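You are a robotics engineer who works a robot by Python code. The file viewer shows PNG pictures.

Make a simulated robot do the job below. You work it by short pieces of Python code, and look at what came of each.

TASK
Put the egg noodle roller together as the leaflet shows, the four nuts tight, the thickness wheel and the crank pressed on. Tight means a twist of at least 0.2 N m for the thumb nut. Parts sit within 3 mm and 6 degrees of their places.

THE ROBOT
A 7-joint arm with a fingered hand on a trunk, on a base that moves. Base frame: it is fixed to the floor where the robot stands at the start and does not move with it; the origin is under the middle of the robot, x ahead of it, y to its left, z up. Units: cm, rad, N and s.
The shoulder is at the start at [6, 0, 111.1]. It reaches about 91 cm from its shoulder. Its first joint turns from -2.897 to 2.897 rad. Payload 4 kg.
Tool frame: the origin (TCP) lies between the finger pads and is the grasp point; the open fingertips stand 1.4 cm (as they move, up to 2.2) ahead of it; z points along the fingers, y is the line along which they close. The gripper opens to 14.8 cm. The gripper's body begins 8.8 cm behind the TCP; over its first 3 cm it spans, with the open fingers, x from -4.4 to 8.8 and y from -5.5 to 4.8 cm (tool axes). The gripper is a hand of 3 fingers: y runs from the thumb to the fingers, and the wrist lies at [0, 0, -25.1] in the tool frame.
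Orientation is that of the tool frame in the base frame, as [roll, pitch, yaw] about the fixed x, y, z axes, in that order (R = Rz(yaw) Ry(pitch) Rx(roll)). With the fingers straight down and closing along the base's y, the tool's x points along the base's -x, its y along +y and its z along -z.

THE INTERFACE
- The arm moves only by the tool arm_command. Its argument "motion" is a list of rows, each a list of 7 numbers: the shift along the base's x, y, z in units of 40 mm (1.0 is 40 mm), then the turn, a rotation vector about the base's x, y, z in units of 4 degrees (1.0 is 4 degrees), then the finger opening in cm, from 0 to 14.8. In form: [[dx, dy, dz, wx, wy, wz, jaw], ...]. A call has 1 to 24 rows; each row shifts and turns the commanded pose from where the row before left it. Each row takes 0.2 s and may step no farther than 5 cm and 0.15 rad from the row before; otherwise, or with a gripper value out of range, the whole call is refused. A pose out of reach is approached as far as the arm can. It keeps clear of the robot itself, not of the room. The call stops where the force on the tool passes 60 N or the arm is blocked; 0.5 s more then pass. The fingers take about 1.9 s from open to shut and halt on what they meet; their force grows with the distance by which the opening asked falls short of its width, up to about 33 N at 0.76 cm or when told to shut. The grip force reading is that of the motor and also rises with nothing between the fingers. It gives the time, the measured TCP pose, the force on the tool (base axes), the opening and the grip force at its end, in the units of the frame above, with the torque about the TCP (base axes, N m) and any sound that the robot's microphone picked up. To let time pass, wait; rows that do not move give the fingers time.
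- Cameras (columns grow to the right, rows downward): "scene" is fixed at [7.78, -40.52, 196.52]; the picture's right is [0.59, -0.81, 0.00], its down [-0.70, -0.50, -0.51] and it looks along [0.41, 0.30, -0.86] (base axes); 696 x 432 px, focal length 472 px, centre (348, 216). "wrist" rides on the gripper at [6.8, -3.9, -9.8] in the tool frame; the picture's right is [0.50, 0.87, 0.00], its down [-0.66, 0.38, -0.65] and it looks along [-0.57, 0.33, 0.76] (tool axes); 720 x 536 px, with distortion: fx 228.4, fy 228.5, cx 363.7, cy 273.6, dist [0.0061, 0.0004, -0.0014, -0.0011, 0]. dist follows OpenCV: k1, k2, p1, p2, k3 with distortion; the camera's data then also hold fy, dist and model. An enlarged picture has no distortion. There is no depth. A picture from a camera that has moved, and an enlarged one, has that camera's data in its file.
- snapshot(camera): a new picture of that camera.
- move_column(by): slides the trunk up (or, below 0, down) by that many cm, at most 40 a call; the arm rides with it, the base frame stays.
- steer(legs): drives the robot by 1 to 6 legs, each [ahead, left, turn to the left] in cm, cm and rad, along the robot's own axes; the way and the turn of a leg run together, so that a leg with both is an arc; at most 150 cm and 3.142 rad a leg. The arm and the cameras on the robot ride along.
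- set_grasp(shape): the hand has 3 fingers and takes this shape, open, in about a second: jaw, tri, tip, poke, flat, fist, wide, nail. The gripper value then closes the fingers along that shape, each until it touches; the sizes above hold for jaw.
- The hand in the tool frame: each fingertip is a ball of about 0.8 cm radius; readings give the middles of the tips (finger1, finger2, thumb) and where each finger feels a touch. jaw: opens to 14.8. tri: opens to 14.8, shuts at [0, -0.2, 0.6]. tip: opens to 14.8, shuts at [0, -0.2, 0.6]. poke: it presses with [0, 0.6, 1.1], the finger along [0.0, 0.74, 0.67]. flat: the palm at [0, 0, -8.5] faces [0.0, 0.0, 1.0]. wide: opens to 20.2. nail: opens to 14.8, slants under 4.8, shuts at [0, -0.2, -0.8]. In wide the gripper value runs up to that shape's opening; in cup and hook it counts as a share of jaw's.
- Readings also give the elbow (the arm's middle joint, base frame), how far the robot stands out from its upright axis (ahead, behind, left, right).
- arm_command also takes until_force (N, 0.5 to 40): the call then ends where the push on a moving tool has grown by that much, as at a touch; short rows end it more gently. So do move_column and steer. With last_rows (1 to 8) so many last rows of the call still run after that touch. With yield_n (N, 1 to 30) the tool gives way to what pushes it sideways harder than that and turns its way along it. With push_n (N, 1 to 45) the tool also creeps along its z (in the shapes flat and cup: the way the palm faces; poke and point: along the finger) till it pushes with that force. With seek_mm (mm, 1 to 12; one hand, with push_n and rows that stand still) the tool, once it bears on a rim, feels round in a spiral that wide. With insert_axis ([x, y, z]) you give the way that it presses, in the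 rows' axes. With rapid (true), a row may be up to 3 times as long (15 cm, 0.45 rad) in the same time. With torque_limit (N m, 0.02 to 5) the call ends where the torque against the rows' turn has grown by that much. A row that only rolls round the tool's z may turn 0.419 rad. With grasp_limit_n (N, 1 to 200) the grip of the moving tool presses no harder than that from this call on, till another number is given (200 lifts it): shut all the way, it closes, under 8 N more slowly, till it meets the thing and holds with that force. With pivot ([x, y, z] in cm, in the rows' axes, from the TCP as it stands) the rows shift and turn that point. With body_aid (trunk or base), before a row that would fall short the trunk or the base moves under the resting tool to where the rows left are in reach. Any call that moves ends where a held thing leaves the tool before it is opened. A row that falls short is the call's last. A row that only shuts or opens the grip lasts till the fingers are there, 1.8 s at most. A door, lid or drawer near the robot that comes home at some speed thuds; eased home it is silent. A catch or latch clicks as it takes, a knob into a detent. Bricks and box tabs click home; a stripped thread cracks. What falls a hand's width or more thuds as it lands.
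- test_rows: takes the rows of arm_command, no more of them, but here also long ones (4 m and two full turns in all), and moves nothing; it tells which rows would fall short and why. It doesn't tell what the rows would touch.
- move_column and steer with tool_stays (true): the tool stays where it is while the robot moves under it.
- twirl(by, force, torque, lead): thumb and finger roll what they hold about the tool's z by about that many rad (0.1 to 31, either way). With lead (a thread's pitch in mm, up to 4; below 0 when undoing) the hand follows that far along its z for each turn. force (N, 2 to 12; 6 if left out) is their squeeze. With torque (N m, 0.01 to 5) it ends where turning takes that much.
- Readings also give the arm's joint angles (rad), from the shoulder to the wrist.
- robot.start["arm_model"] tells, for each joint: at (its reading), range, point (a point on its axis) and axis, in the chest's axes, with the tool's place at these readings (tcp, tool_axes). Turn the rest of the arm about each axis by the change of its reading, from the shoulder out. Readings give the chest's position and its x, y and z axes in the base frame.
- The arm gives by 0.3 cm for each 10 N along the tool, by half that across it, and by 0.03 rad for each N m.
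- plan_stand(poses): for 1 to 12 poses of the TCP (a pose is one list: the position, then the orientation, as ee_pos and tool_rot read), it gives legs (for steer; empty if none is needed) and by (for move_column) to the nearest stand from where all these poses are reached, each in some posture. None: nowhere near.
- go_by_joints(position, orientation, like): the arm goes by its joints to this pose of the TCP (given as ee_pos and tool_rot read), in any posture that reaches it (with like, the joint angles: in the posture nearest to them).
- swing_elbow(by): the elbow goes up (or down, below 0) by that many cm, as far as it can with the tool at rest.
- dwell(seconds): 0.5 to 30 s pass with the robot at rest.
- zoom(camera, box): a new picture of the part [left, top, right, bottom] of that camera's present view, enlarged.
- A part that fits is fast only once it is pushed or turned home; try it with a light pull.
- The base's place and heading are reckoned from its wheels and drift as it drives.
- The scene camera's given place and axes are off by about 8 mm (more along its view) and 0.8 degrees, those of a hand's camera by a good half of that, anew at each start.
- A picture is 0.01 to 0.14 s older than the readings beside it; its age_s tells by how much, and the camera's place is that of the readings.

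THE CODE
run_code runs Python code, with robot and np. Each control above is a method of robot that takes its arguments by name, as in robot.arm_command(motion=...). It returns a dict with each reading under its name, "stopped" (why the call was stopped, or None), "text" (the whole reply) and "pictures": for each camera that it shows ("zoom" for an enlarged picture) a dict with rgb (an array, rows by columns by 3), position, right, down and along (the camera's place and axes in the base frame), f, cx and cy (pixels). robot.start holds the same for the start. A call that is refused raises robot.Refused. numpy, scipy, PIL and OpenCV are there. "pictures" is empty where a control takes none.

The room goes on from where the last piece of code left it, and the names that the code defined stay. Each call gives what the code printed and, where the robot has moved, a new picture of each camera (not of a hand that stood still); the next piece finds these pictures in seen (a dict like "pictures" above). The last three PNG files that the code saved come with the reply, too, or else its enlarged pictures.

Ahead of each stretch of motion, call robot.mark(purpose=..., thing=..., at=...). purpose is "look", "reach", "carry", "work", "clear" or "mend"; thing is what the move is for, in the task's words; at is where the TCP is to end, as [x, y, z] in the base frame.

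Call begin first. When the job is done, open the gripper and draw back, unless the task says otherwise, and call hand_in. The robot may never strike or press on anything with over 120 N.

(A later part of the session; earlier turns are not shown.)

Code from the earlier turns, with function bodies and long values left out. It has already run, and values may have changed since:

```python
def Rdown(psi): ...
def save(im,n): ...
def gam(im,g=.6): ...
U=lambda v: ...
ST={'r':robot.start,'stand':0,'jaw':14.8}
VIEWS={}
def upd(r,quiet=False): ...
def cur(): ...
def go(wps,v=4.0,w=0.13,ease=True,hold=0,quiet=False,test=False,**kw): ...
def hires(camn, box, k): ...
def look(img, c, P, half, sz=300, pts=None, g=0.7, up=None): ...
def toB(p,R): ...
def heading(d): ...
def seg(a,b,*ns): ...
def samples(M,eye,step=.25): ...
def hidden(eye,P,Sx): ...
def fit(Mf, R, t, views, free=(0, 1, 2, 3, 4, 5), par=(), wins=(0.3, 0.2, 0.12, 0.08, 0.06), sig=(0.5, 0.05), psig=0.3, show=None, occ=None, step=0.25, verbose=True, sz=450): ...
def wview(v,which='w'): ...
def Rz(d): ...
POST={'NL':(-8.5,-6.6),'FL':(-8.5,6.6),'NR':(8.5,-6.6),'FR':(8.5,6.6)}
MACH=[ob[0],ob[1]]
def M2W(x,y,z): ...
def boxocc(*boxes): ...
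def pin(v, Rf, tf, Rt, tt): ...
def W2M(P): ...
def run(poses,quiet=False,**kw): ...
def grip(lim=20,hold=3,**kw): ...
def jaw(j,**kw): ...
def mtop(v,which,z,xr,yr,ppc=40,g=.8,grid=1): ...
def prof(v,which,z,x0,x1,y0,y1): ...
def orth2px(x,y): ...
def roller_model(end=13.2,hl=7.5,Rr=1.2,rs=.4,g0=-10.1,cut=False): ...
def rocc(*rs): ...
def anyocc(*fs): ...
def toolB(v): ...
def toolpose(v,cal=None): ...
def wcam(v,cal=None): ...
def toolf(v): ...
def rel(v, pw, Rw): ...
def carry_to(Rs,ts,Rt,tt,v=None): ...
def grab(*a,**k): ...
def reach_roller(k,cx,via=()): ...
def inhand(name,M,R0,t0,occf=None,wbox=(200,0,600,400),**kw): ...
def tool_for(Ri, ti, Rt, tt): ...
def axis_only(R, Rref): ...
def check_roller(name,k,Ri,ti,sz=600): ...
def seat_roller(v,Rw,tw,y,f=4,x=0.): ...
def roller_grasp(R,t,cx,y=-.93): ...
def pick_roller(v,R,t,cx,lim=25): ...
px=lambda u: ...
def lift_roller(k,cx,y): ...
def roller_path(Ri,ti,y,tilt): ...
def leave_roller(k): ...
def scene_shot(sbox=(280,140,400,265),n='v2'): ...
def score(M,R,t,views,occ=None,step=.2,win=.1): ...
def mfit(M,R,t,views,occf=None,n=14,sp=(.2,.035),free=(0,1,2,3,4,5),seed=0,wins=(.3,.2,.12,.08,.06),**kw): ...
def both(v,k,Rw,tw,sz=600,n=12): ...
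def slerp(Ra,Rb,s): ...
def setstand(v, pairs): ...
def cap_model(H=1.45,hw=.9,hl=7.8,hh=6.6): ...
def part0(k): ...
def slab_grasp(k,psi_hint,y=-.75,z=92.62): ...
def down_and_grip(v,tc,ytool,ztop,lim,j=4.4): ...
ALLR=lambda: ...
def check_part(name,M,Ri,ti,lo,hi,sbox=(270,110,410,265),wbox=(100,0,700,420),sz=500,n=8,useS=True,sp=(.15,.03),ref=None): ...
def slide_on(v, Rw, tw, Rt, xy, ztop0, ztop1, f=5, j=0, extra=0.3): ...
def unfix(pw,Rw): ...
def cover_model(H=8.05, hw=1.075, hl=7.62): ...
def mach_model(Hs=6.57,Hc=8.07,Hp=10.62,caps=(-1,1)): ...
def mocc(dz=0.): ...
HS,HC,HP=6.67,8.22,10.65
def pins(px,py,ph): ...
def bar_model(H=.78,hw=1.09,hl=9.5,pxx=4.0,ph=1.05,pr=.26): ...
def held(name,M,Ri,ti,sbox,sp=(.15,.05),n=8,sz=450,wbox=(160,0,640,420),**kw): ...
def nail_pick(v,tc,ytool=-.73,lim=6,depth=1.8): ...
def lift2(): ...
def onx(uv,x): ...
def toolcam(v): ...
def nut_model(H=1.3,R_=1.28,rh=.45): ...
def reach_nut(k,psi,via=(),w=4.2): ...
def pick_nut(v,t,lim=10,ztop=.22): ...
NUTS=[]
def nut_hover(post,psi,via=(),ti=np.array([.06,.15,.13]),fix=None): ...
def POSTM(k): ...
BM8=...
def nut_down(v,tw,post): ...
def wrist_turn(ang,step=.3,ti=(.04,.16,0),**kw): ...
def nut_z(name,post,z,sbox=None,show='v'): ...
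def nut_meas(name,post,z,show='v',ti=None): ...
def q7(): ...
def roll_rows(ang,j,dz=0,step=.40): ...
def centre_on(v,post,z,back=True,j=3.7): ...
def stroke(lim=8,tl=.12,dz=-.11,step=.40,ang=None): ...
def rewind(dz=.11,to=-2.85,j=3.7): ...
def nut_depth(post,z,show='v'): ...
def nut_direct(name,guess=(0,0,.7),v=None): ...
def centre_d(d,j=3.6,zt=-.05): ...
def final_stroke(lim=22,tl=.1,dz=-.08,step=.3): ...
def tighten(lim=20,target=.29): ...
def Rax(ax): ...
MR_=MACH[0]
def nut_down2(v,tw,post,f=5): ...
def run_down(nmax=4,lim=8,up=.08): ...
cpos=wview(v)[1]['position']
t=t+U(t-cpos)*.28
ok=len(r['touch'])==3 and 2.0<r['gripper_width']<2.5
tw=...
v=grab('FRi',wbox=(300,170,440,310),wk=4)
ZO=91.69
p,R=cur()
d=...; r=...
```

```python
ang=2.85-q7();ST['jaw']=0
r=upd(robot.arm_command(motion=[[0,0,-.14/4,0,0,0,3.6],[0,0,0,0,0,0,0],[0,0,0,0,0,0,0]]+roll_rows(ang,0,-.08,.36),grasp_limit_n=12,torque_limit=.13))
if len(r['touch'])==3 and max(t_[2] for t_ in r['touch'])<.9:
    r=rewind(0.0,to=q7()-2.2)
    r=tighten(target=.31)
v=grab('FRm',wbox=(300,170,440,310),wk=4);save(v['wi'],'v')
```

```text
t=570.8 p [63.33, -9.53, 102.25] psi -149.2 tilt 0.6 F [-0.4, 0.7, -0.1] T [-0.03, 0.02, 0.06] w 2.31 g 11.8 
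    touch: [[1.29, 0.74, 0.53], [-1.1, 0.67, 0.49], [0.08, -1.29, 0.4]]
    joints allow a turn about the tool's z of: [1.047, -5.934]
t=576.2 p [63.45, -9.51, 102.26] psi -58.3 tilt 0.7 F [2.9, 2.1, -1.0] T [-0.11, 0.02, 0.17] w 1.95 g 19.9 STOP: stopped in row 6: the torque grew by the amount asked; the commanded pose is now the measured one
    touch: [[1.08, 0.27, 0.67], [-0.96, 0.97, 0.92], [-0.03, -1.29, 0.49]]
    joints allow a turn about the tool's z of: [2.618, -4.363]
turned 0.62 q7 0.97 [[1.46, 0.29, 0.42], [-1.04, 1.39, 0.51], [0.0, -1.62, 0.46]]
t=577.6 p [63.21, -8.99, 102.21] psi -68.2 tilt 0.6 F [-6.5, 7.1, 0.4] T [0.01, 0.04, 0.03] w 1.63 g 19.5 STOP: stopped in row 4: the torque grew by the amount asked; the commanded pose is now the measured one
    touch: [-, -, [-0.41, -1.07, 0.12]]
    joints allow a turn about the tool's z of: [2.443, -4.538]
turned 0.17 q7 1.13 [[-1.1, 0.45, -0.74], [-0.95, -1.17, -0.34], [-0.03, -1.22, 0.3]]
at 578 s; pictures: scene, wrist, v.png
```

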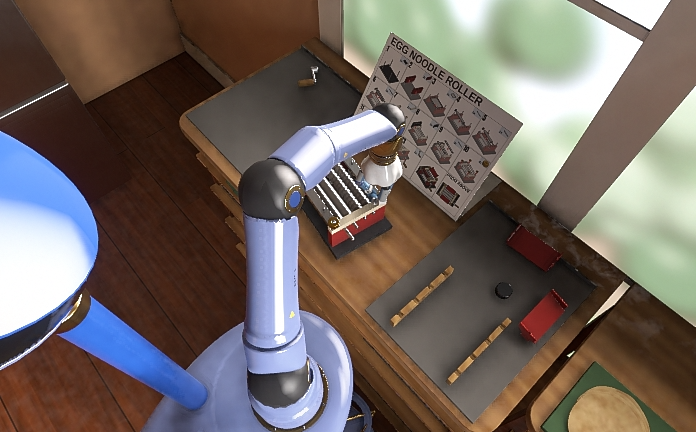

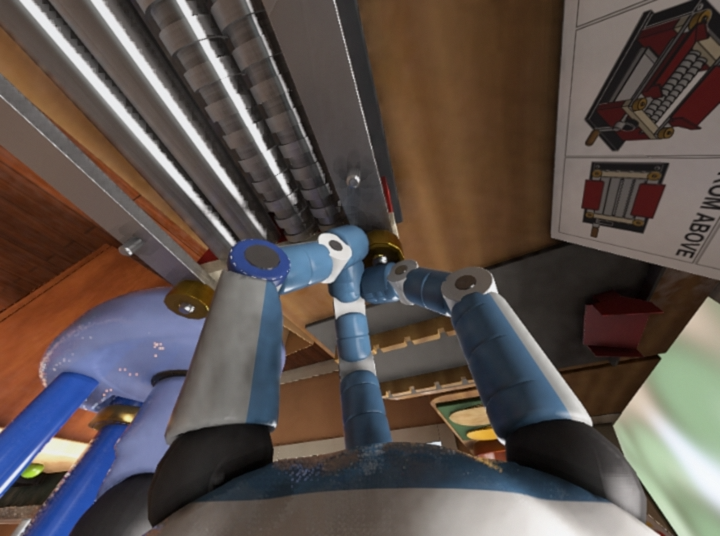

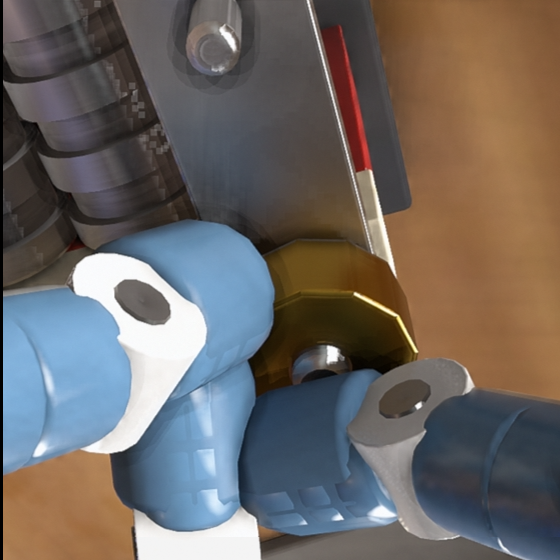

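```python
p,R=cur();Rn=Rdown(heading(R[:,1])+8);pc_=np.array([63.36,-9.52,102.26])
robot.mark(purpose='mend',thing='nut',at=pc_.tolist())
r=run([(p+[.05,-.15,.5],R,1.2),(pc_+[0,0,1.1],slerp(R,Rn,.5),2.4),(pc_+[0,0,1.1],Rn,3.7),(pc_+[0,0,.9],Rn,3.7)]);print(r['fingertips'])
v_,d=nut_direct('FRn',(0,0,1.1))
v=grab('FRn2',wbox=(60,0,660,420),wk=3)
oc=anyocc(mocc(),boxocc((np.eye(3),M2W(*POST['FR'],10.4),[-1.4,-1.4,-1.8],[1.4,1.4,.5]),*[(np.eye(3),t_,[-1.3,-1.3,-1.3],[1.3,1.3,.4]) for t_ in NUTS]))
Rf,tf=fit(BM8,*MACH,[wview(v)],step=.15,occ=oc,free=(0,1,2,5),wins=(.6,.4,.3,.2,.12,.08,.06),show='v2',sz=600);pin(v,Rf,tf,*MACH)
p,R=toolf(v);print('TCP',W2M(p),'nut',W2M(p+R@d),'axis',MR_.T@R[:,2])
```

```text
t=578.9 p [63.64, -10.03, 103.05] psi -60.4 tilt 0.1 F [0.2, 0.1, 0.1] T [0.01, 0.0, 0.0] w 3.78 g 0.1 
    joints allow a turn about the tool's z of: [2.443, -4.363]
[[2.36, 1.39, 0.61], [-2.28, 1.29, 0.6], [-0.02, -2.72, 0.67]]
scores [55, 55, 55, 54, 54, 53, 13, 13] spread of best 3 [0.   0.   0.01]
nut top in tool [ 0.05 -0.58  0.84]
fit: n 328 inl 0.81 t [59.68  0.04 91.69] dt [-0.31 -0.08  0.07] drot [0.   0.   0.12] par [] sd [0.01, 0.02, 0.01, 0.09]
TCP [ 8.77  7.06 11.44] nut [ 8.36  6.65 10.6 ] axis [-0.  0. -1.]
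at 579 s; pictures: scene, wrist, v.png, v2.png
```

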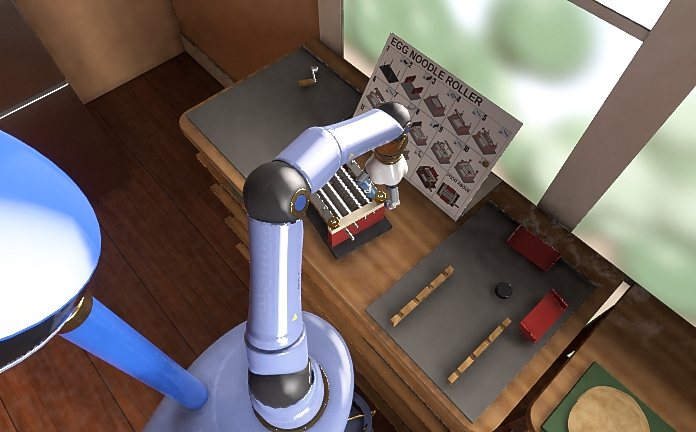

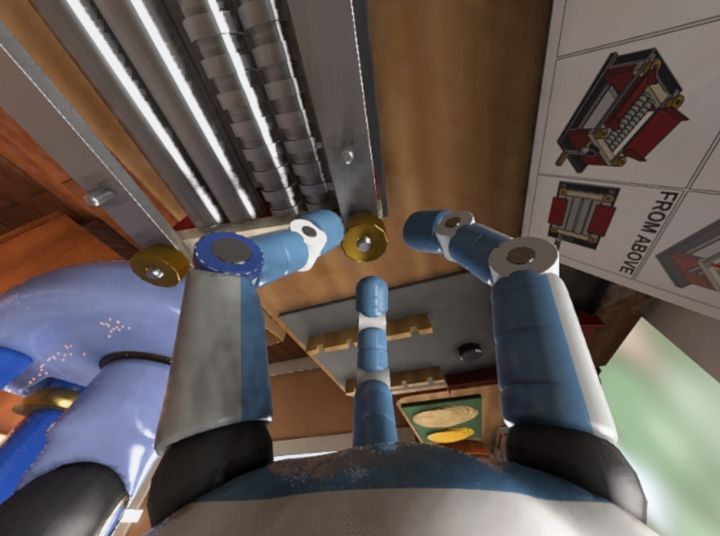

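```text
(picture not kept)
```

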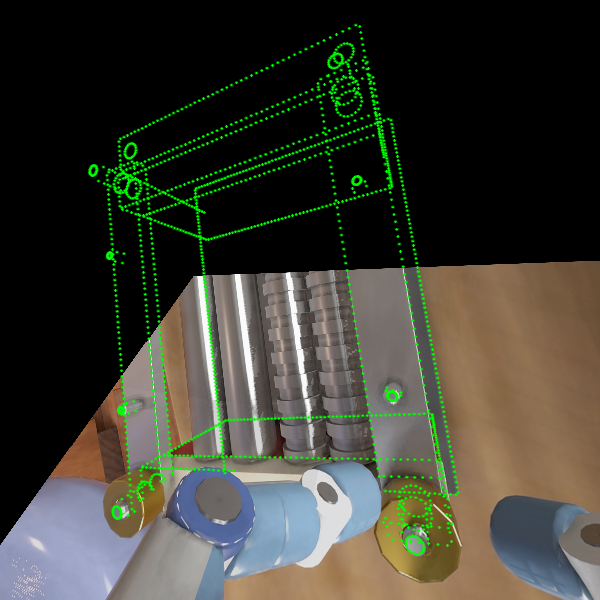

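```python
pn,Rn=rel(v,M2W(8.48,6.62,10.5),Rdown(-46));p0,R0=cur()
robot.mark(purpose='work',thing='nut',at=pn.tolist())
r=run([(pn+[0,0,.65],slerp(R0,Rn,.5),3.6),(pn+[0,0,.3],Rn,3.6),(pn+[0,0,.12],Rn,3.6),(pn,Rn,3.6)],until_force=3)
r=grip(18,2)
if len(r['touch'])==3 and max(t_[2] for t_ in r['touch'])<.8:
    h0=heading(cur()[1][:,1])
    r=upd(robot.arm_command(motion=roll_rows(1.0,0,0,.05),torque_limit=.29))
    print('turned %.2f'%np.radians((h0-heading(cur()[1][:,1]))%360),r['fingertips'])
v=grab('FRo',wbox=(300,170,440,310),wk=4);save(v['wi'],'v')
```

```text
t=580.2 p [63.39, -9.61, 102.09] psi -45.3 tilt 0.3 F [0.7, 0.6, 0.0] T [0.01, 0.0, 0.0] w 3.7 g 0.2 
    joints allow a turn about the tool's z of: [2.793, -4.712]
t=581.8 p [63.4, -9.62, 102.04] psi -45.3 tilt 0.3 F [0.3, -0.3, 0.3] T [0.0, 0.0, 0.07] w 2.4 g 12.7 
    mean force: [0.2, 0.06, 0.25]
    touch: [[1.13, 0.66, 0.53], [-1.12, 0.63, 0.55], [0.12, -1.47, 0.49]]
    joints allow a turn about the tool's z of: [2.793, -4.712]
tips [[1.61, 0.89, 0.55], [-1.57, 0.87, 0.43], [-0.04, -1.92, 0.45]]
t=586.5 p [63.41, -9.61, 102.08] psi -78.8 tilt 0.1 F [0.8, -0.2, 0.7] T [-0.04, 0.01, 0.28] w 2.25 g 18.5 STOP: stopped in row 13: the torque grew by the amount asked; the commanded pose is now the measured one
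    touch: [[1.16, 0.44, 0.55], [-1.29, 0.57, 0.5], [0.15, -1.43, 0.6]]
    joints allow a turn about the tool's z of: [2.269, -4.712]
turned 0.58 [[1.58, 0.67, 0.59], [-1.57, 0.87, 0.43], [-0.04, -1.92, 0.45]]
at 587 s; pictures: scene, wrist, v.png
```

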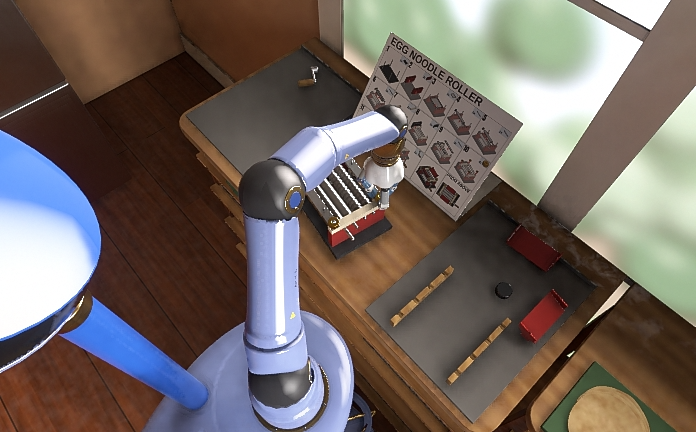

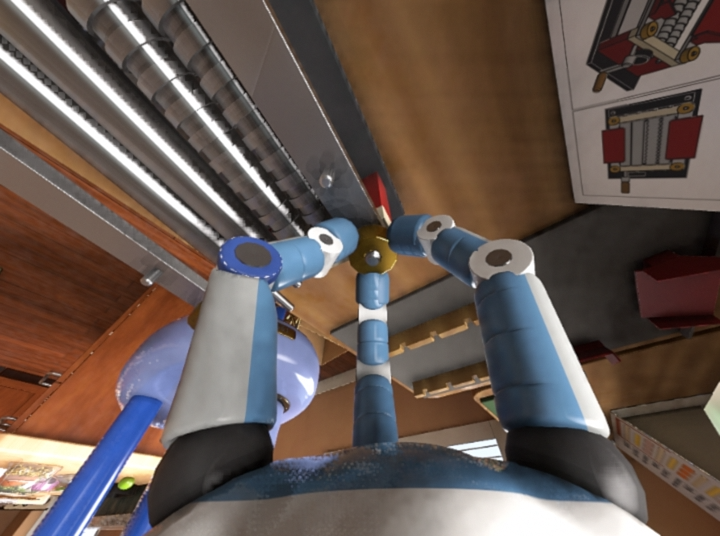

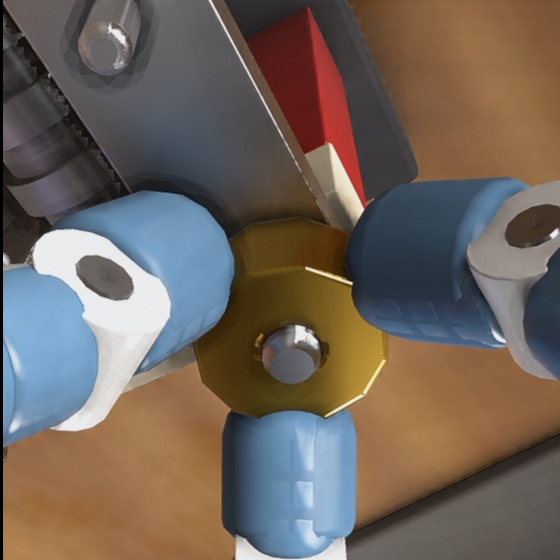

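```python
r=upd(robot.arm_command(motion=roll_rows(.05,0,0,.05)+[[0,0,0,0,0,0,0]]))
NUTS.append(M2W(8.5,6.6,10.33))
print([k for k in VIEWS])
vs=grab('chS',sbox=(480,210,590,350))
save(vs['si'],'v')
```

```text
t=587.1 p [63.4, -9.6, 102.09] psi -81.6 tilt 0.1 F [0.1, -0.9, 0.0] T [0.03, -0.01, 0.35] w 2.21 g 18.5 
    touch: [[1.24, 0.49, 0.62], [-1.21, 0.59, 0.5], [0.12, -1.39, 0.49]]
    joints allow a turn about the tool's z of: [2.094, -5.411]
['a0', 'a1', 's2', 's1', 'sL', 'sB', 'a2', 'a3', 'a4', 'a5', 'a6', 'b0', 'b0c', 'b1', 't0', 't1', 't2', 't3', 'r0', 'sR', 'R1h', 'R1i', 'R1p', 'R2h', 'R2i', 'R2p', 'C1h', 'C1i', 'C1p', 'C2h', 'C2i', 'C2p', 'C2q', 'rall', 'c0', 'c1', 'c2', 'c3', 'c4', 'c5', 'v0', 'k0', 'v1', 'v2', 'v3', 'v4', 'v5', 'v6', 'v7', 'n0', 'n1', 'n2', 'n3', 'n4', 'n5', 'm0', 'm1', 'm2', 'u0', 'nut4h', 'nut4i', 'ch2a', 'NRh', 'NR1', 'NR2', 'NR3', 'tmp', 'nut3h', 'n3g', 'NLh', 'NLa', 'NLb', 'NLc', 'NLd', 'NLd2', 'NLe', 'nut2h', 'ch1a', 'wha', 'FLh', 'FLb', 'FLc', 'FLc2', 'FLd', 'FLd2', 'FLe', 'FLf', 'FLg', 'n2bh', 'FLi', 'FLj', 'FLk', 'FLm', 'nut1h', 'ch1b', 'FRh', 'FRi', 'FRj', 'FRk', 'FRm', 'FRn', 'FRn2', 'FRo']
at 587 s; pictures: scene, wrist, v.png
```

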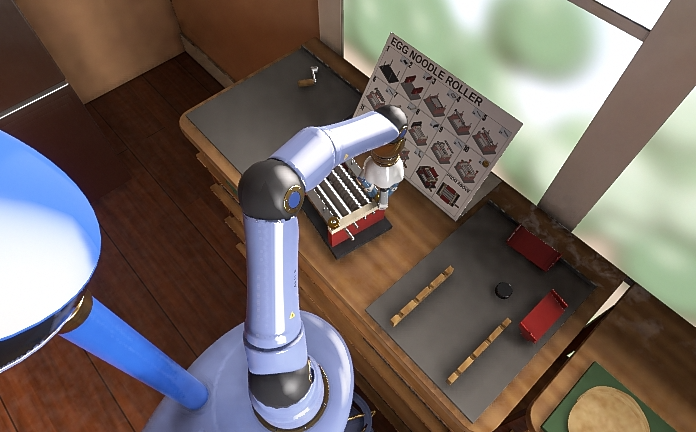

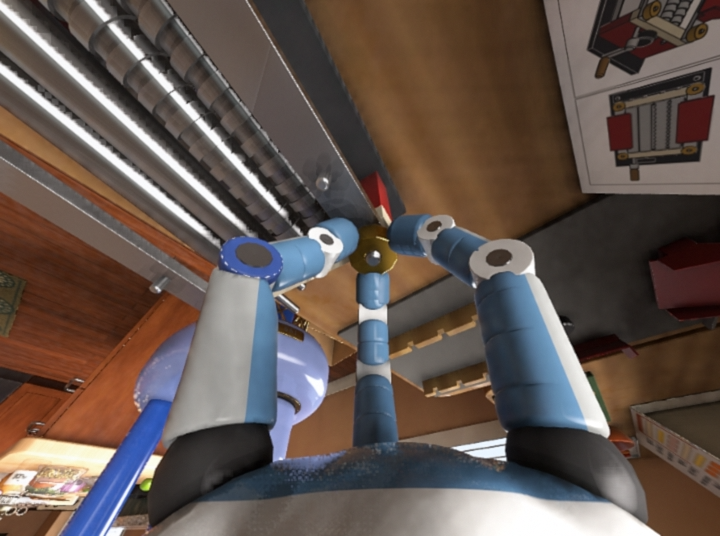

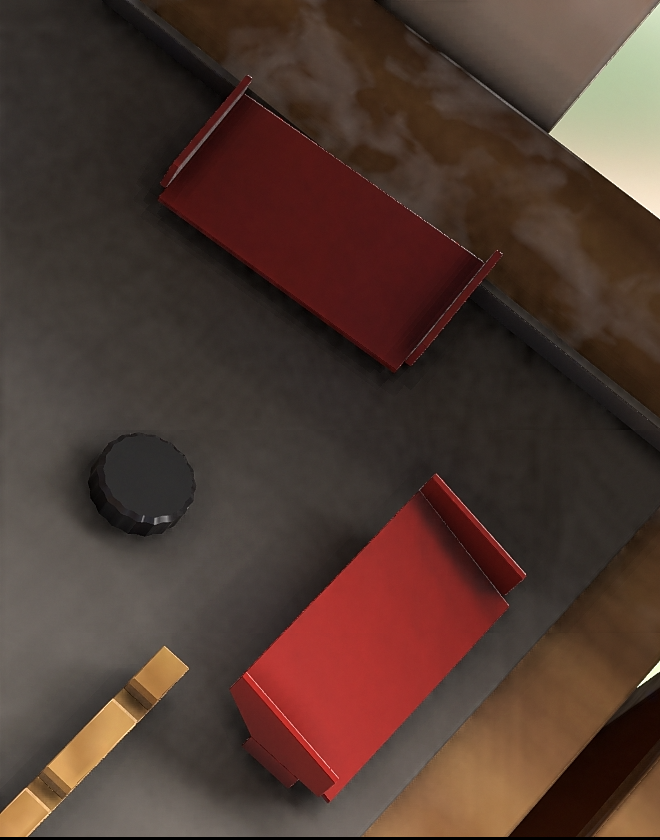

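```python
save(gam(VIEWS['ch1a']['wi'],.6),'v')
save(gam(VIEWS['ch2a']['wi'],.7),'v2')
im,c=hires('wrist',(570,0,720,330),4);save(gam(im,.6),'v3')
```

```text
at 587 s; pictures: v.png, v2.png, v3.png
```

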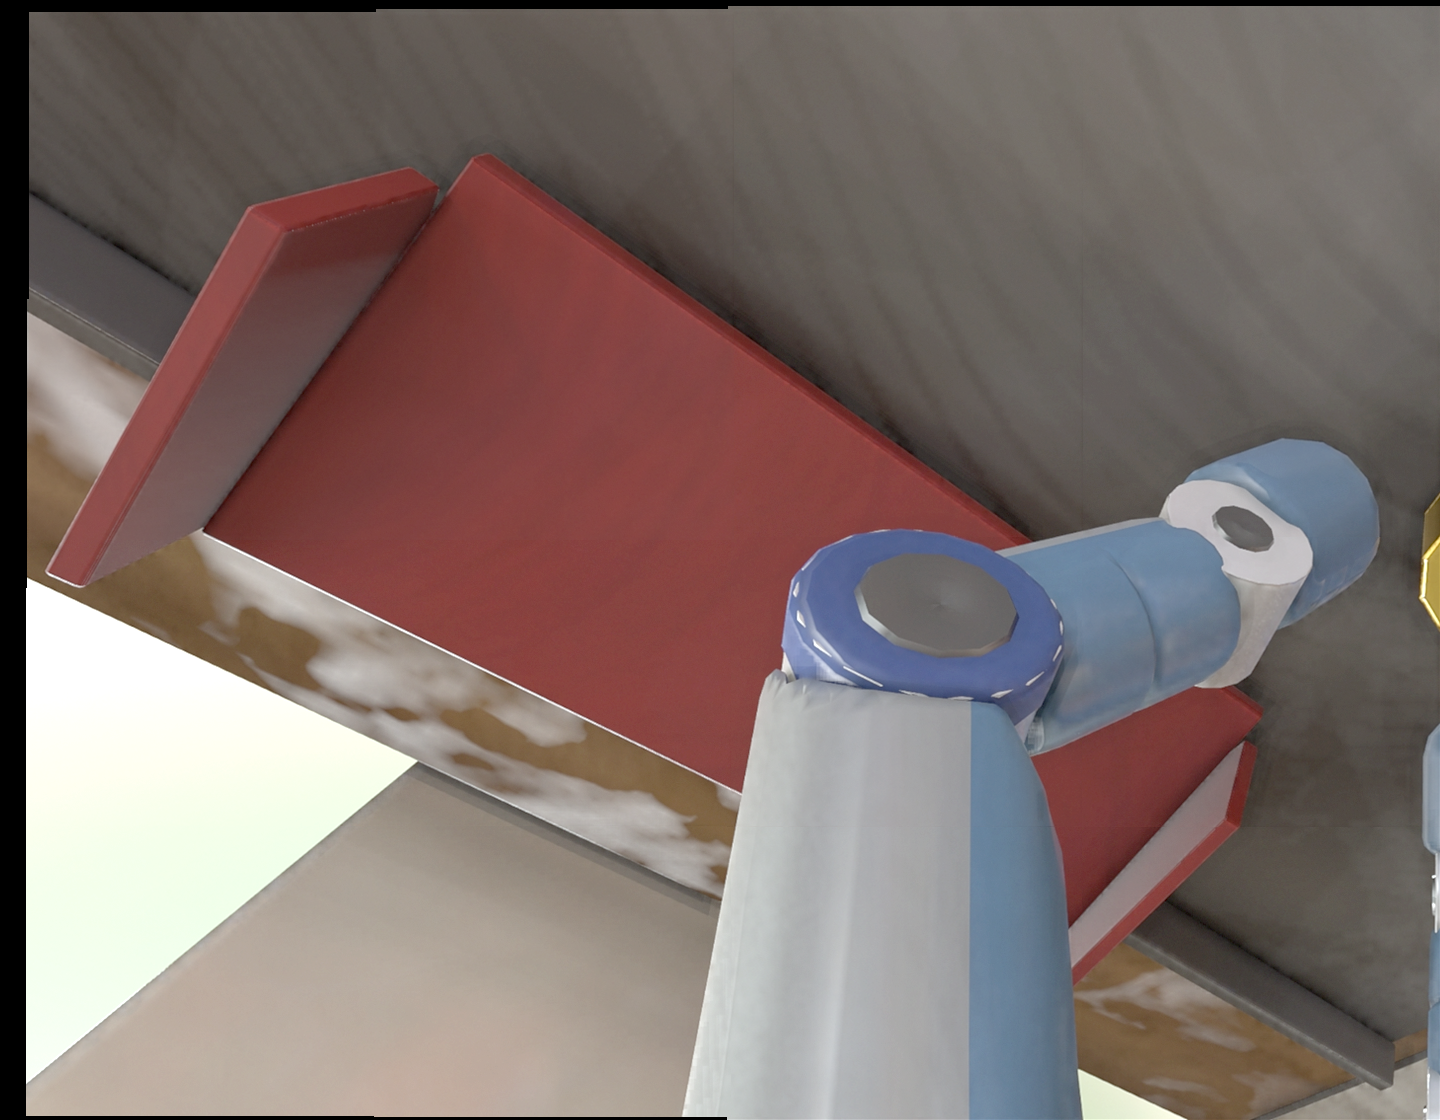

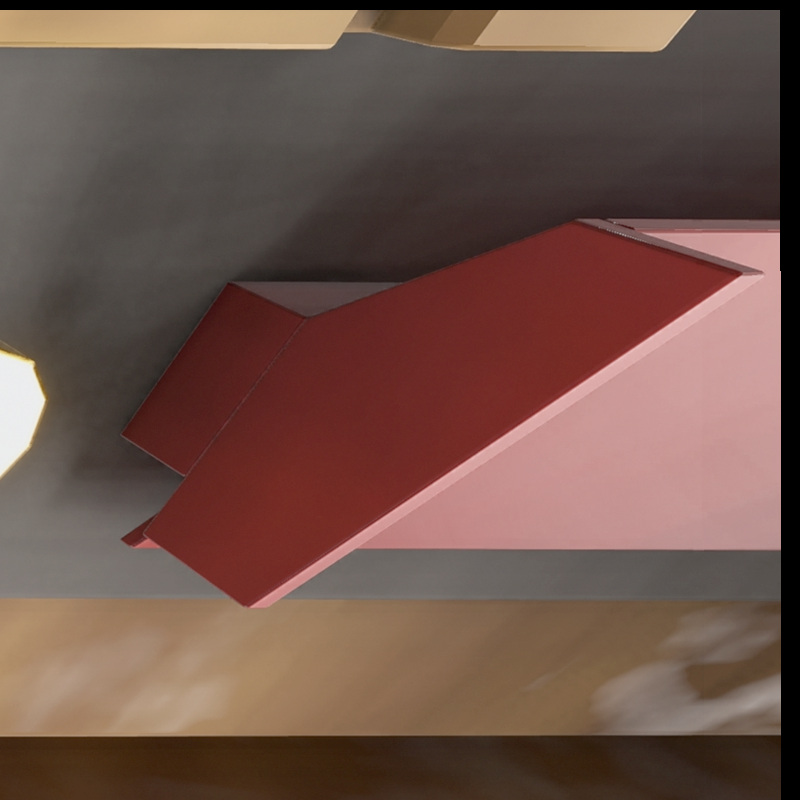

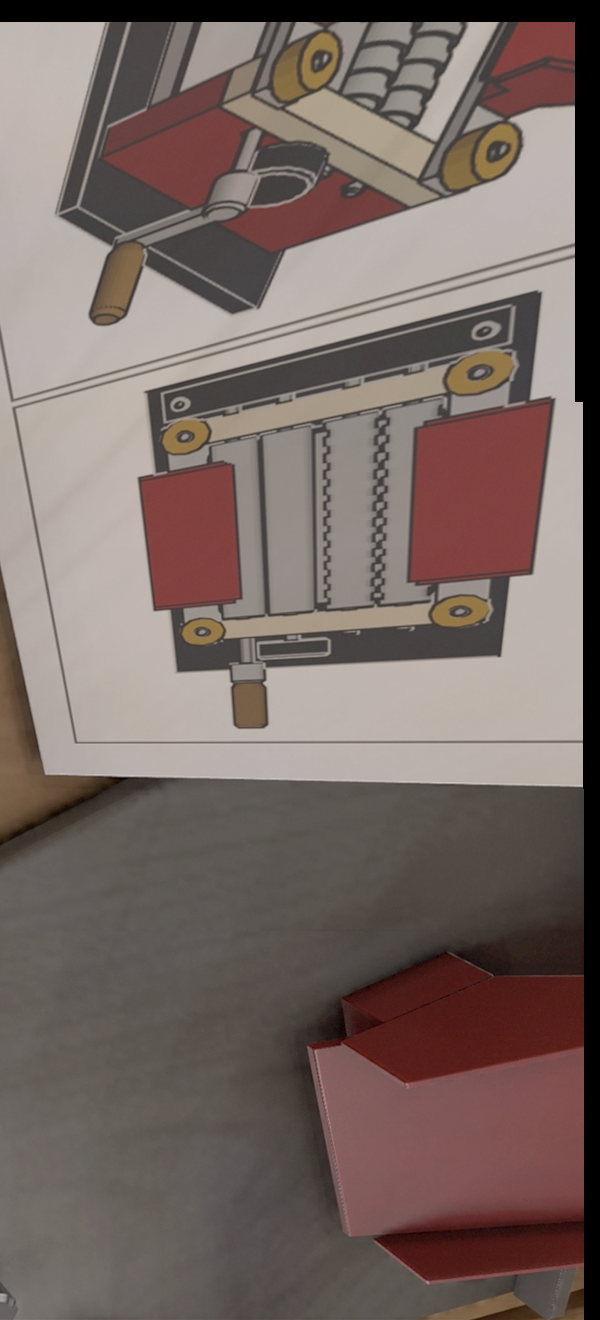

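```python
def prism(poly,x0,x1):
    # poly: ccw in (y,z). gives edges and half-spaces
    M=[];H=[];n=len(poly);poly=np.array(poly,float);N=[]
    for i in range(n):
        d=poly[(i+1)%n]-poly[i];N.append(U(np.array([0,d[1],-d[0]])))
    for i in range(n):
        a,b=poly[i],poly[(i+1)%n]
        M+=[seg([x0,*a],[x0,*b],N[i],[-1,0,0]),seg([x1,*a],[x1,*b],N[i],[1,0,0]),seg([x0,*a],[x1,*a],N[i],N[i-1])]
        H.append((N[i],N[i]@np.r_[0,a]))
    H+=[(np.array([1.,0,0]),x1),(np.array([-1.,0,0]),-x0)]
    return M,H
def chute_parts(L=5.95,t=.25,ylo=-1.93,yhi=2.78,zb=1.3,zlo=2.9,zhi=4.35,zk=2.6,yf=1.1,ys=-2.25,zs=1.5,zs2=2.9):
    fl=[(ylo,zb),(yf,zb),(yhi,zk),(yhi,zhi),(ylo,zlo)]
    return [prism(fl,-L,-L+t),prism(fl,L-t,L),prism([(-yf,0),(yf,0),(yf,zb),(-yf,zb)],-L,L),prism([(ys,zs-.2),(yhi,zs2-.2),(yhi,zs2),(ys,zs)],-L+t,L-t)]
def chute_model(*p): return sum([m for m,h in chute_parts(*p)],[])
def convocc(Hs,R,t,eps=.04):
    def f(eye,P):
        e=R.T@(eye-t);Q=(P-t)@R;D=Q-e;out=np.zeros(len(P),bool)
        for H in Hs:
            lo=np.zeros(len(P));hi=np.ones(len(P))
            for n,d in H:
                a=D@n;b=(d-eps)-e@n
                with np.errstate(divide='ignore',invalid='ignore'): s=b/a
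                hi=np.where(a>0,np.minimum(hi,s),hi);lo=np.where(a<0,np.maximum(lo,s),lo)
            out|=lo<hi
        return out
    return f
def chocc(R,t,par=()): return convocc([h for m,h in chute_parts(*par)],R,t)
def ovl(view,M,R,t,occ=None,sz=500,step=.2,half=None,centre=None,g=.6):
    im,c,Sx=view;P=samples(M,R.T@(c['position']-t),step)[0]@R.T+t
    k=~hidden(c['position'],P,Sx)
    if occ is not None: k&=~occ(c['position'],P)
    centre=P.mean(0) if centre is None else centre
    return look(im,c,centre,half or np.linalg.norm(P-centre,axis=1).max()*1.05,sz,P[k],g)[0]
CH0=(5.95,.25,-1.93,2.78,1.3,2.9,4.35,2.6,1.1,-2.25,1.5,2.9)
vN=grab('chW',wbox=(570,200,720,350),wk=5)
R1,t1=Rz(-95),np.array([77.5,-46.5,90.9]);R2,t2=Rz(-11.9),np.array([62.85,-55.81,90.9])
V1=[wview(VIEWS['ch1a']),wview(VIEWS['ch1b']),wview(vN),wview(vs,'s')];V2=[wview(VIEWS['ch2a']),wview(vs,'s')]
CM=chute_model(*CH0)
save(np.vstack([np.hstack([ovl(w,CM,R1,t1,chocc(R1,t1),450) for w in V1[:3]]),np.hstack([ovl(V1[3],CM,R1,t1,chocc(R1,t1),450)]+[ovl(w,CM,R2,t2,chocc(R2,t2),450) for w in V2])]),'v')
```

```text
at 587 s; pictures: v.png
```

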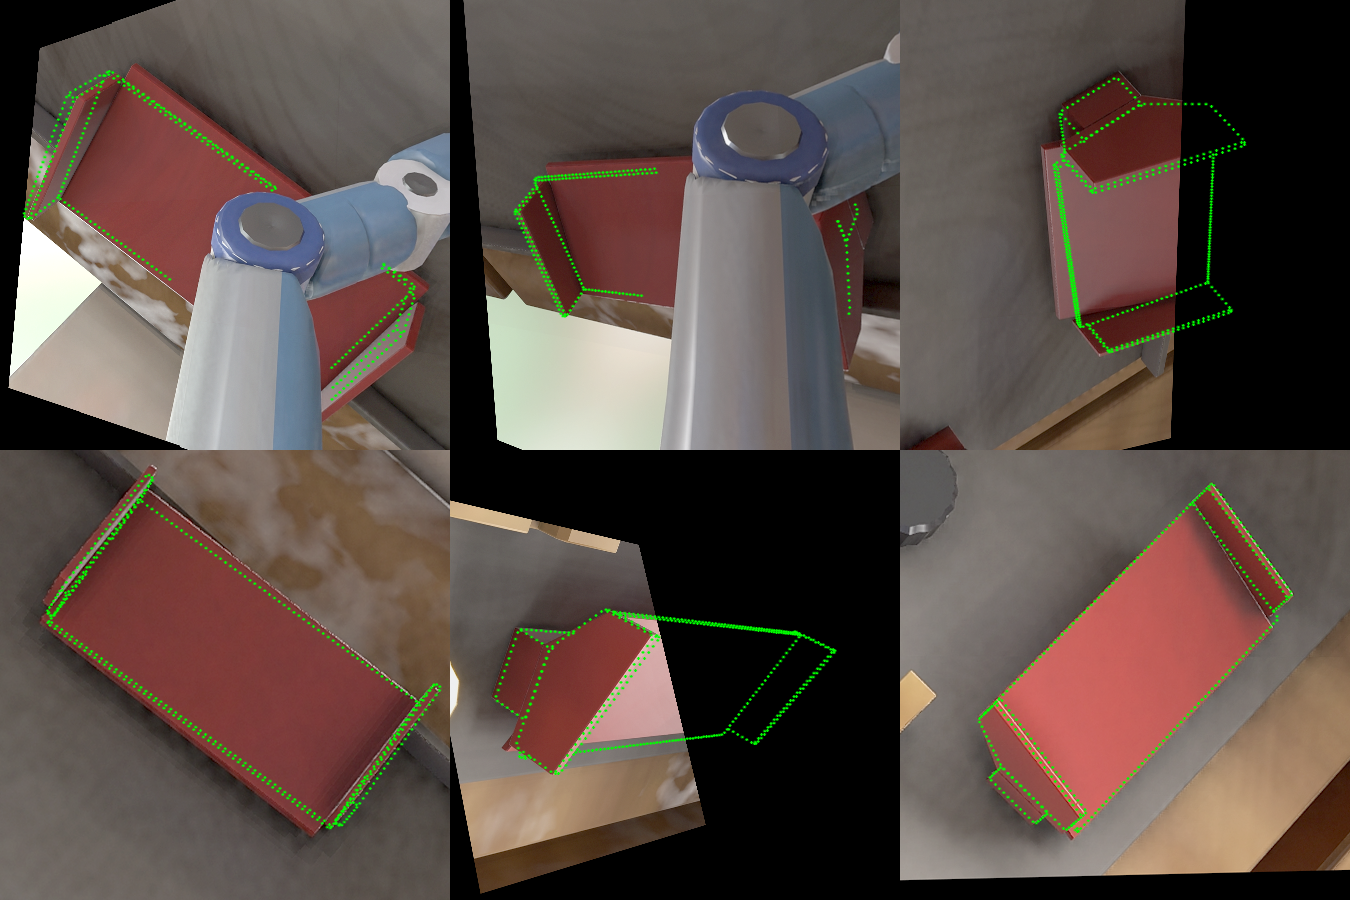

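```python
def inframe(view,R,t):
    im,c,Sx=view;c2=dict(c);c2['position']=R.T@(c['position']-t)
    for k in('right','down','along'): c2[k]=R.T@c[k]
    S2=None if Sx is None else np.c_[(Sx[:,:3]-t)@R,Sx[:,3]]
    return (im,c2,S2)
par=np.array(CH0);par[9]=-2.5;par[10]=1.45
t1=np.array([77.3,-46.3,90.85]);t2=np.array([62.85,-55.81,90.85])
ALL=[[V1[0],R1,t1],[V1[1],R1,t1],[V1[2],R1,t1],[V1[3],R1,t1],[V2[0],R2,t2],[V2[1],R2,t2]]
for it in range(5):
    CM=chute_model(*par)
    for i,a in enumerate(ALL):
        fr=(0,1,5) if i in(3,5) else (0,1,2,5)
        a[1],a[2]=fit(CM,a[1],a[2],[a[0]],free=fr,occ=chocc(a[1],a[2],par),wins=(.5,.3,.2,.12) if it<2 else (.15,.08,.05),step=.12,verbose=False,sig=(.4,.03))
    _,_,par=fit(chute_model,np.eye(3),np.zeros(3),[inframe(*a) for a in ALL],free=(5,),par=par,occ=chocc(np.eye(3),np.zeros(3),par),wins=(.3,.2,.1) if it<2 else (.1,.06),step=.12,verbose=it==4,psig=.15)
print(par)
for a in ALL: print(a[2],heading(a[1][:,0]))
CM=chute_model(*par)
ims=[ovl(a[0],CM,a[1],a[2],chocc(a[1],a[2],par),450) for a in ALL]
save(np.vstack([np.hstack(ims[:3]),np.hstack(ims[3:])]),'v')
```

```text
fit: n 2415 inl 0.92 t [0. 0. 0.] dt [0. 0. 0.] drot [0.   0.   0.01] par [ 5.97  0.28 -1.77  2.9   1.26  3.    4.35  3.01  1.11 -2.29  1.09  3.23] sd [0.04, 0.01, 0.01, 0.01, 0.01, 0.01, 0.01, 0.01, 0.03, 0.01, 0.01, 0.01, 0.01]
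[ 5.97  0.28 -1.77  2.9   1.26  3.    4.35  3.01  1.11 -2.29  1.09  3.23]
[ 77.23 -46.07  90.97] -97.44323721542764
[ 77.28 -45.87  91.11] -97.03854305869932
[ 77.24 -46.22  90.76] -97.6857614938419
[ 77.45 -46.28  90.85] -97.47385600913837
[ 63.07 -56.03  90.5 ] -12.586204432648747
[ 62.75 -55.87  90.85] -12.138608420317325
at 587 s; pictures: v.png
```

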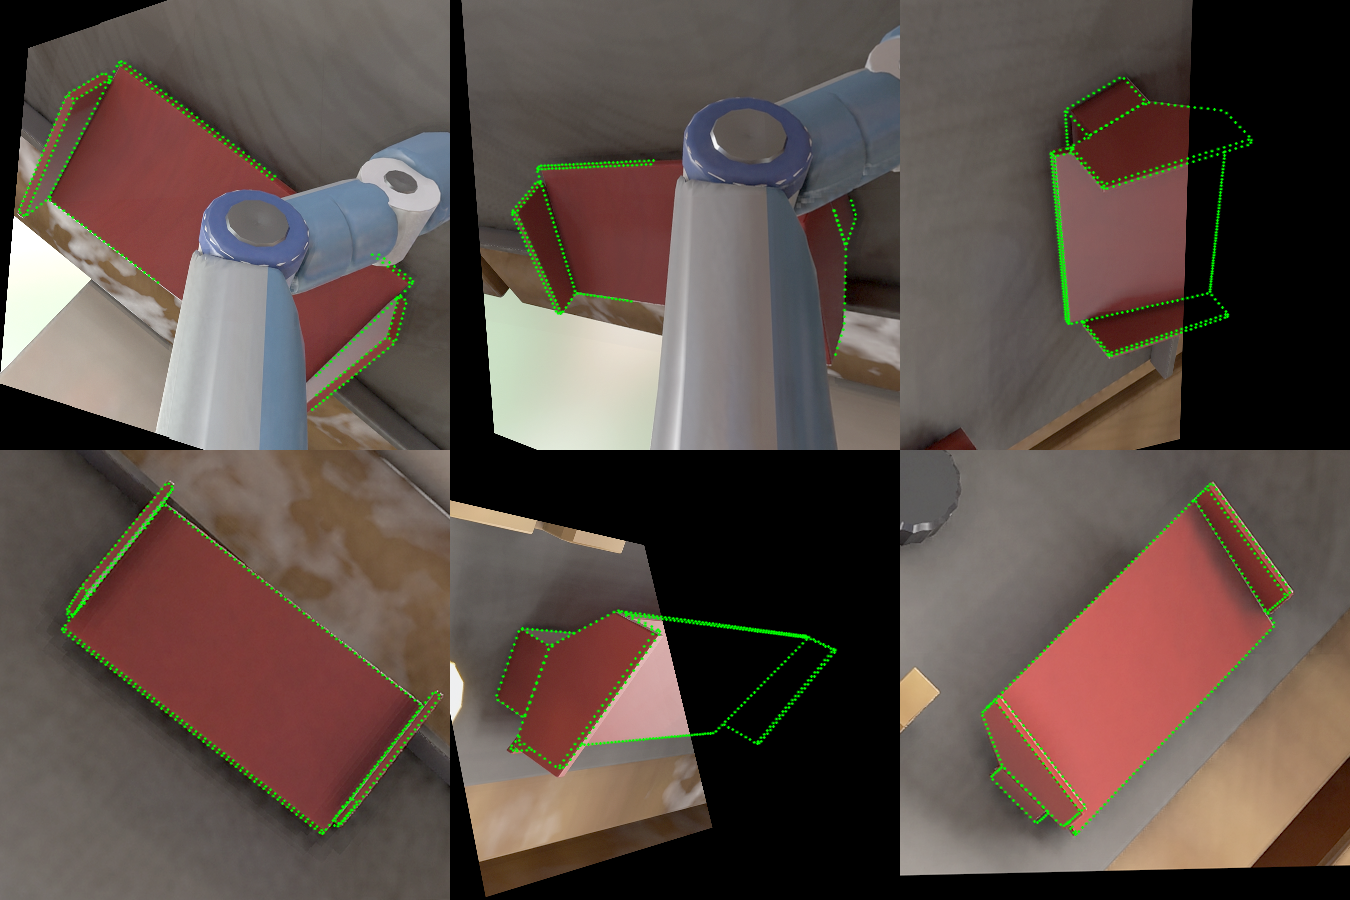

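```python
a=ALL[4]
for it in range(4):
    CM=chute_model(*par)
    for i,a in enumerate(ALL):
        fr=(0,1,5) if i in(3,5) else (0,1,2,5)
        if i==4: a[1],a[2]=mfit(CM,Rz(-12.1),np.array([62.8,-55.85,90.9]),[a[0]],occf=lambda R,t:chocc(R,t,par),n=12,sp=(.12,.01),free=fr,wins=(.2,.12,.08,.05),step=.1,sig=(.3,.02))
        else: a[1],a[2]=fit(CM,a[1],a[2],[a[0]],free=fr,occ=chocc(a[1],a[2],par),wins=(.15,.08,.05),step=.12,verbose=False,sig=(.4,.03))
    _,_,par=fit(chute_model,np.eye(3),np.zeros(3),[inframe(*a) for a in ALL],free=(5,),par=par,occ=chocc(np.eye(3),np.zeros(3),par),wins=(.2,.1,.06),step=.1,verbose=it==3,psig=.15)
for a in ALL: print(a[2],heading(a[1][:,0]))
CM=chute_model(*par)
save(np.hstack([ovl(ALL[4][0],CM,*ALL[4][1:],chocc(*ALL[4][1:],par),700,.1,4,ALL[4][2]+ALL[4][1]@[-6,.3,2]),ovl(ALL[2][0],CM,*ALL[2][1:],chocc(*ALL[2][1:],par),700,.1,4,ALL[2][2]+ALL[2][1]@[-6,-.5,2])]),'v')
```

```text
scores [103, 88, 85, 83, 81, 80, 79, 77] spread of best 3 [0.44 0.39 0.49]
scores [89, 87, 84, 84, 81, 81, 75, 73] spread of best 3 [0.33 0.29 0.36]
scores [99, 99, 98, 98, 97, 97, 93, 79] spread of best 3 [0.03 0.03 0.03]
scores [121, 120, 120, 120, 118, 118, 93, 91] spread of best 3 [0.01 0.01 0.01]
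fit: n 2968 inl 0.93 t [0. 0. 0.] dt [0. 0. 0.] drot [ 0.    0.   -0.02] par [ 5.95  0.28 -1.79  2.91  1.21  3.03  4.39  2.97  1.11 -2.28  1.08  3.22] sd [0.04, 0.0, 0.01, 0.01, 0.01, 0.01, 0.01, 0.01, 0.04, 0.01, 0.0, 0.01, 0.01]
[ 77.24 -46.07  90.97] -97.44198615449619
[ 77.33 -45.91  91.05] -97.42499691614594
[ 77.28 -46.48  90.63] -97.62366473468994
[ 77.45 -46.28  90.85] -97.4604758765325
[ 62.74 -55.75  90.87] -11.853827742145455
[ 62.74 -55.87  90.85] -12.158248256975577
at 587 s; pictures: v.png
```

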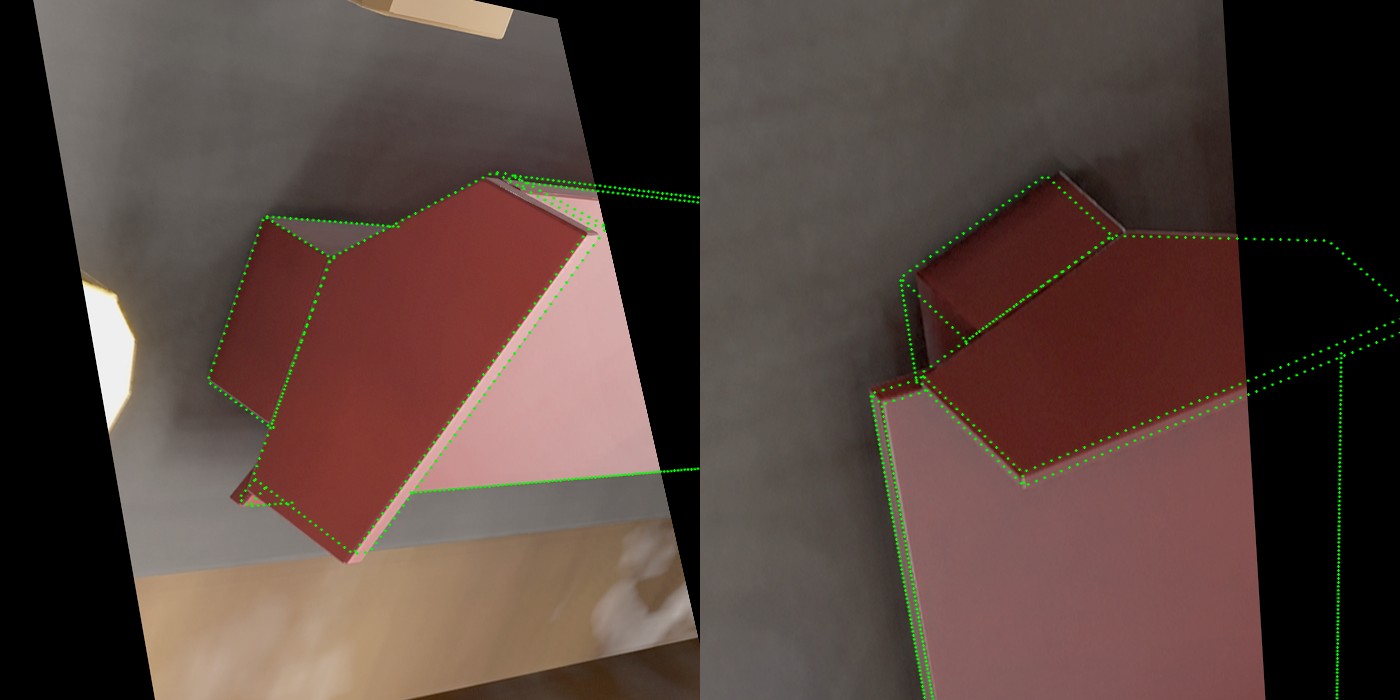

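```python
par[2]-=.2;par[3]-=.2;par[9]-=.2
for i in (0,1,2,3,5): ALL[i][2]=ALL[i][2]+ALL[i][1][:,1]*.2
for it in range(4):
    CM=chute_model(*par)
    for i,a in enumerate(ALL):
        fr=(0,1,5) if i in(3,5) else (0,1,2,5)
        a[1],a[2]=fit(CM,a[1],a[2],[a[0]],free=fr,occ=chocc(a[1],a[2],par),wins=(.15,.08,.05),step=.1,verbose=False,sig=(.4,.03))
    _,_,par=fit(chute_model,np.eye(3),np.zeros(3),[inframe(*a) for a in ALL],free=(5,),par=par,occ=chocc(np.eye(3),np.zeros(3),par),wins=(.15,.1,.06),step=.1,verbose=it==3,psig=.15)
for a in ALL: print(a[2],heading(a[1][:,0]))
CM=chute_model(*par);CHP=par.copy()
save(np.hstack([ovl(ALL[4][0],CM,*ALL[4][1:],chocc(*ALL[4][1:],par),700,.1,4,ALL[4][2]+ALL[4][1]@[-6,.3,2]),ovl(ALL[2][0],CM,*ALL[2][1:],chocc(*ALL[2][1:],par),700,.1,4,ALL[2][2]+ALL[2][1]@[-6,-.5,2])]),'v')
```

```text
fit: n 3341 inl 0.94 t [0. 0. 0.] dt [0. 0. 0.] drot [0. 0. 0.] par [ 5.96  0.27 -2.01  2.76  1.2   3.04  4.42  2.89  1.09 -2.42  0.97  3.18] sd [0.03, 0.0, 0.01, 0.01, 0.01, 0.01, 0.01, 0.01, 0.03, 0.01, 0.0, 0.01, 0.01]
[ 77.47 -46.1   90.95] -97.53806339666586
[ 77.58 -45.99  91.02] -97.71627029901661
[ 77.4  -46.27  90.81] -97.63638169229434
[ 77.64 -46.3   90.85] -97.48223784017638
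[ 62.93 -55.86  90.66] -11.94004515803073
[ 62.76 -55.73  90.85] -12.084531913326332
at 587 s; pictures: v.png
```

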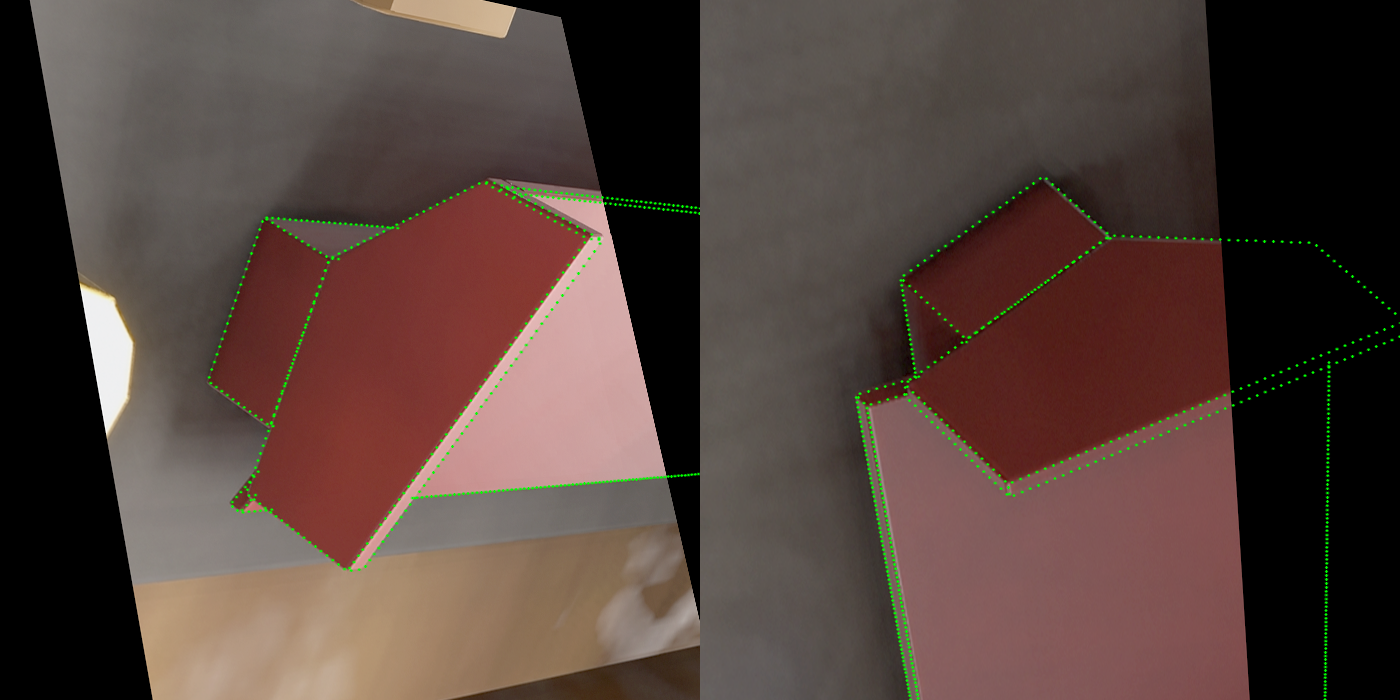

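```python
CH={2:(Rz(-12.0),np.array([62.82,-55.78,90.87])),1:(Rz(-97.55),np.array([77.52,-46.15,90.92]))}
# chute in the tool frame
RiC={2:np.diag([1.,-1,-1]),1:np.diag([-1.,1,-1])}
def tiC(k): return np.array([0,3.8,.6])-RiC[k]@np.array([0,.15,2.95])
def chute_tool(k,Rc,tc): R=Rc@RiC[k].T;return tc-R@tiC(k),R
pw,Rw=chute_tool(2,*CH[2]);print(pw,heading(Rw[:,1]),Rw[:,2])
pb,Rb=toB(pw+[0,0,2.2],Rw)
p,R=cur()
robot.mark(purpose='clear',thing='nut',at=(p+[0,0,4]).tolist())
r=run([(p,R,3.8),(p+[0,0,1],R,3.8)],quiet=True)
robot.mark(purpose='reach',thing='chute',at=(pb-[0,0,2.2]).tolist())
wps=[(p+[0,-2,4],Rdown(-83),5.0),(np.array([64,-32,105.]),Rdown(-93),12),(pb+[0,1,3.5],Rb,14.8),(pb,Rb,14.8)]
go(wps,test=True)
r=go(wps,v=3.8);print(r['fingertips'])
def see_chute(name,R0,t0,sbox=None,free=(0,1,2,5),sp=(.2,.01),wbox=(100,0,700,420)):
    v=grab(name,wbox=wbox,wk=3,sbox=sbox);w=wview(v)
    Rc,tc=mfit(CM,R0,t0,[w],occf=lambda R,t:chocc(R,t,CHP),n=8,sp=sp,free=free,wins=(.35,.2,.12,.08,.05),step=.12)
    save(ovl(w,CM,Rc,tc,chocc(Rc,tc,CHP),800,.15),'v');return v,Rc,tc
v,Rc,tc=see_chute('ch2h',*CH[2])
p,R=toolpose(v);print(tc,heading(Rc[:,0]),'in tool',R.T@(tc-p),'want',tiC(2))
```

```text
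[ 63.64 -51.92  94.42] -102.0 [ 0.  0. -1.]
13 every row is in reach
fingertips at the last pose, as now bent (base frame): [[66.6, -53.0, 96.0], [62.0, -52.2, 96.0], [65.0, -48.6, 96.0]]
t=592.5 p [64.63, -51.17, 96.48] psi -101.6 tilt 0.3 F [0.2, 0.3, -0.6] T [-0.01, -0.01, 0.01] w 14.81 g 0.1 
    joints allow a turn about the tool's z of: [2.269, -4.538]
[[7.08, 4.04, 0.58], [-7.12, 4.08, 0.58], [0.0, -8.17, 0.6]]
scores [216, 215, 212, 171, 167, 153, 151, 147] spread of best 3 [0.05 0.01 0.04]
[ 62.78 -55.63  90.92] -11.938981123071237 in tool [-0.12  3.81  5.64] want [0.   3.95 3.55]
at 592 s; pictures: scene, wrist, v.png
```

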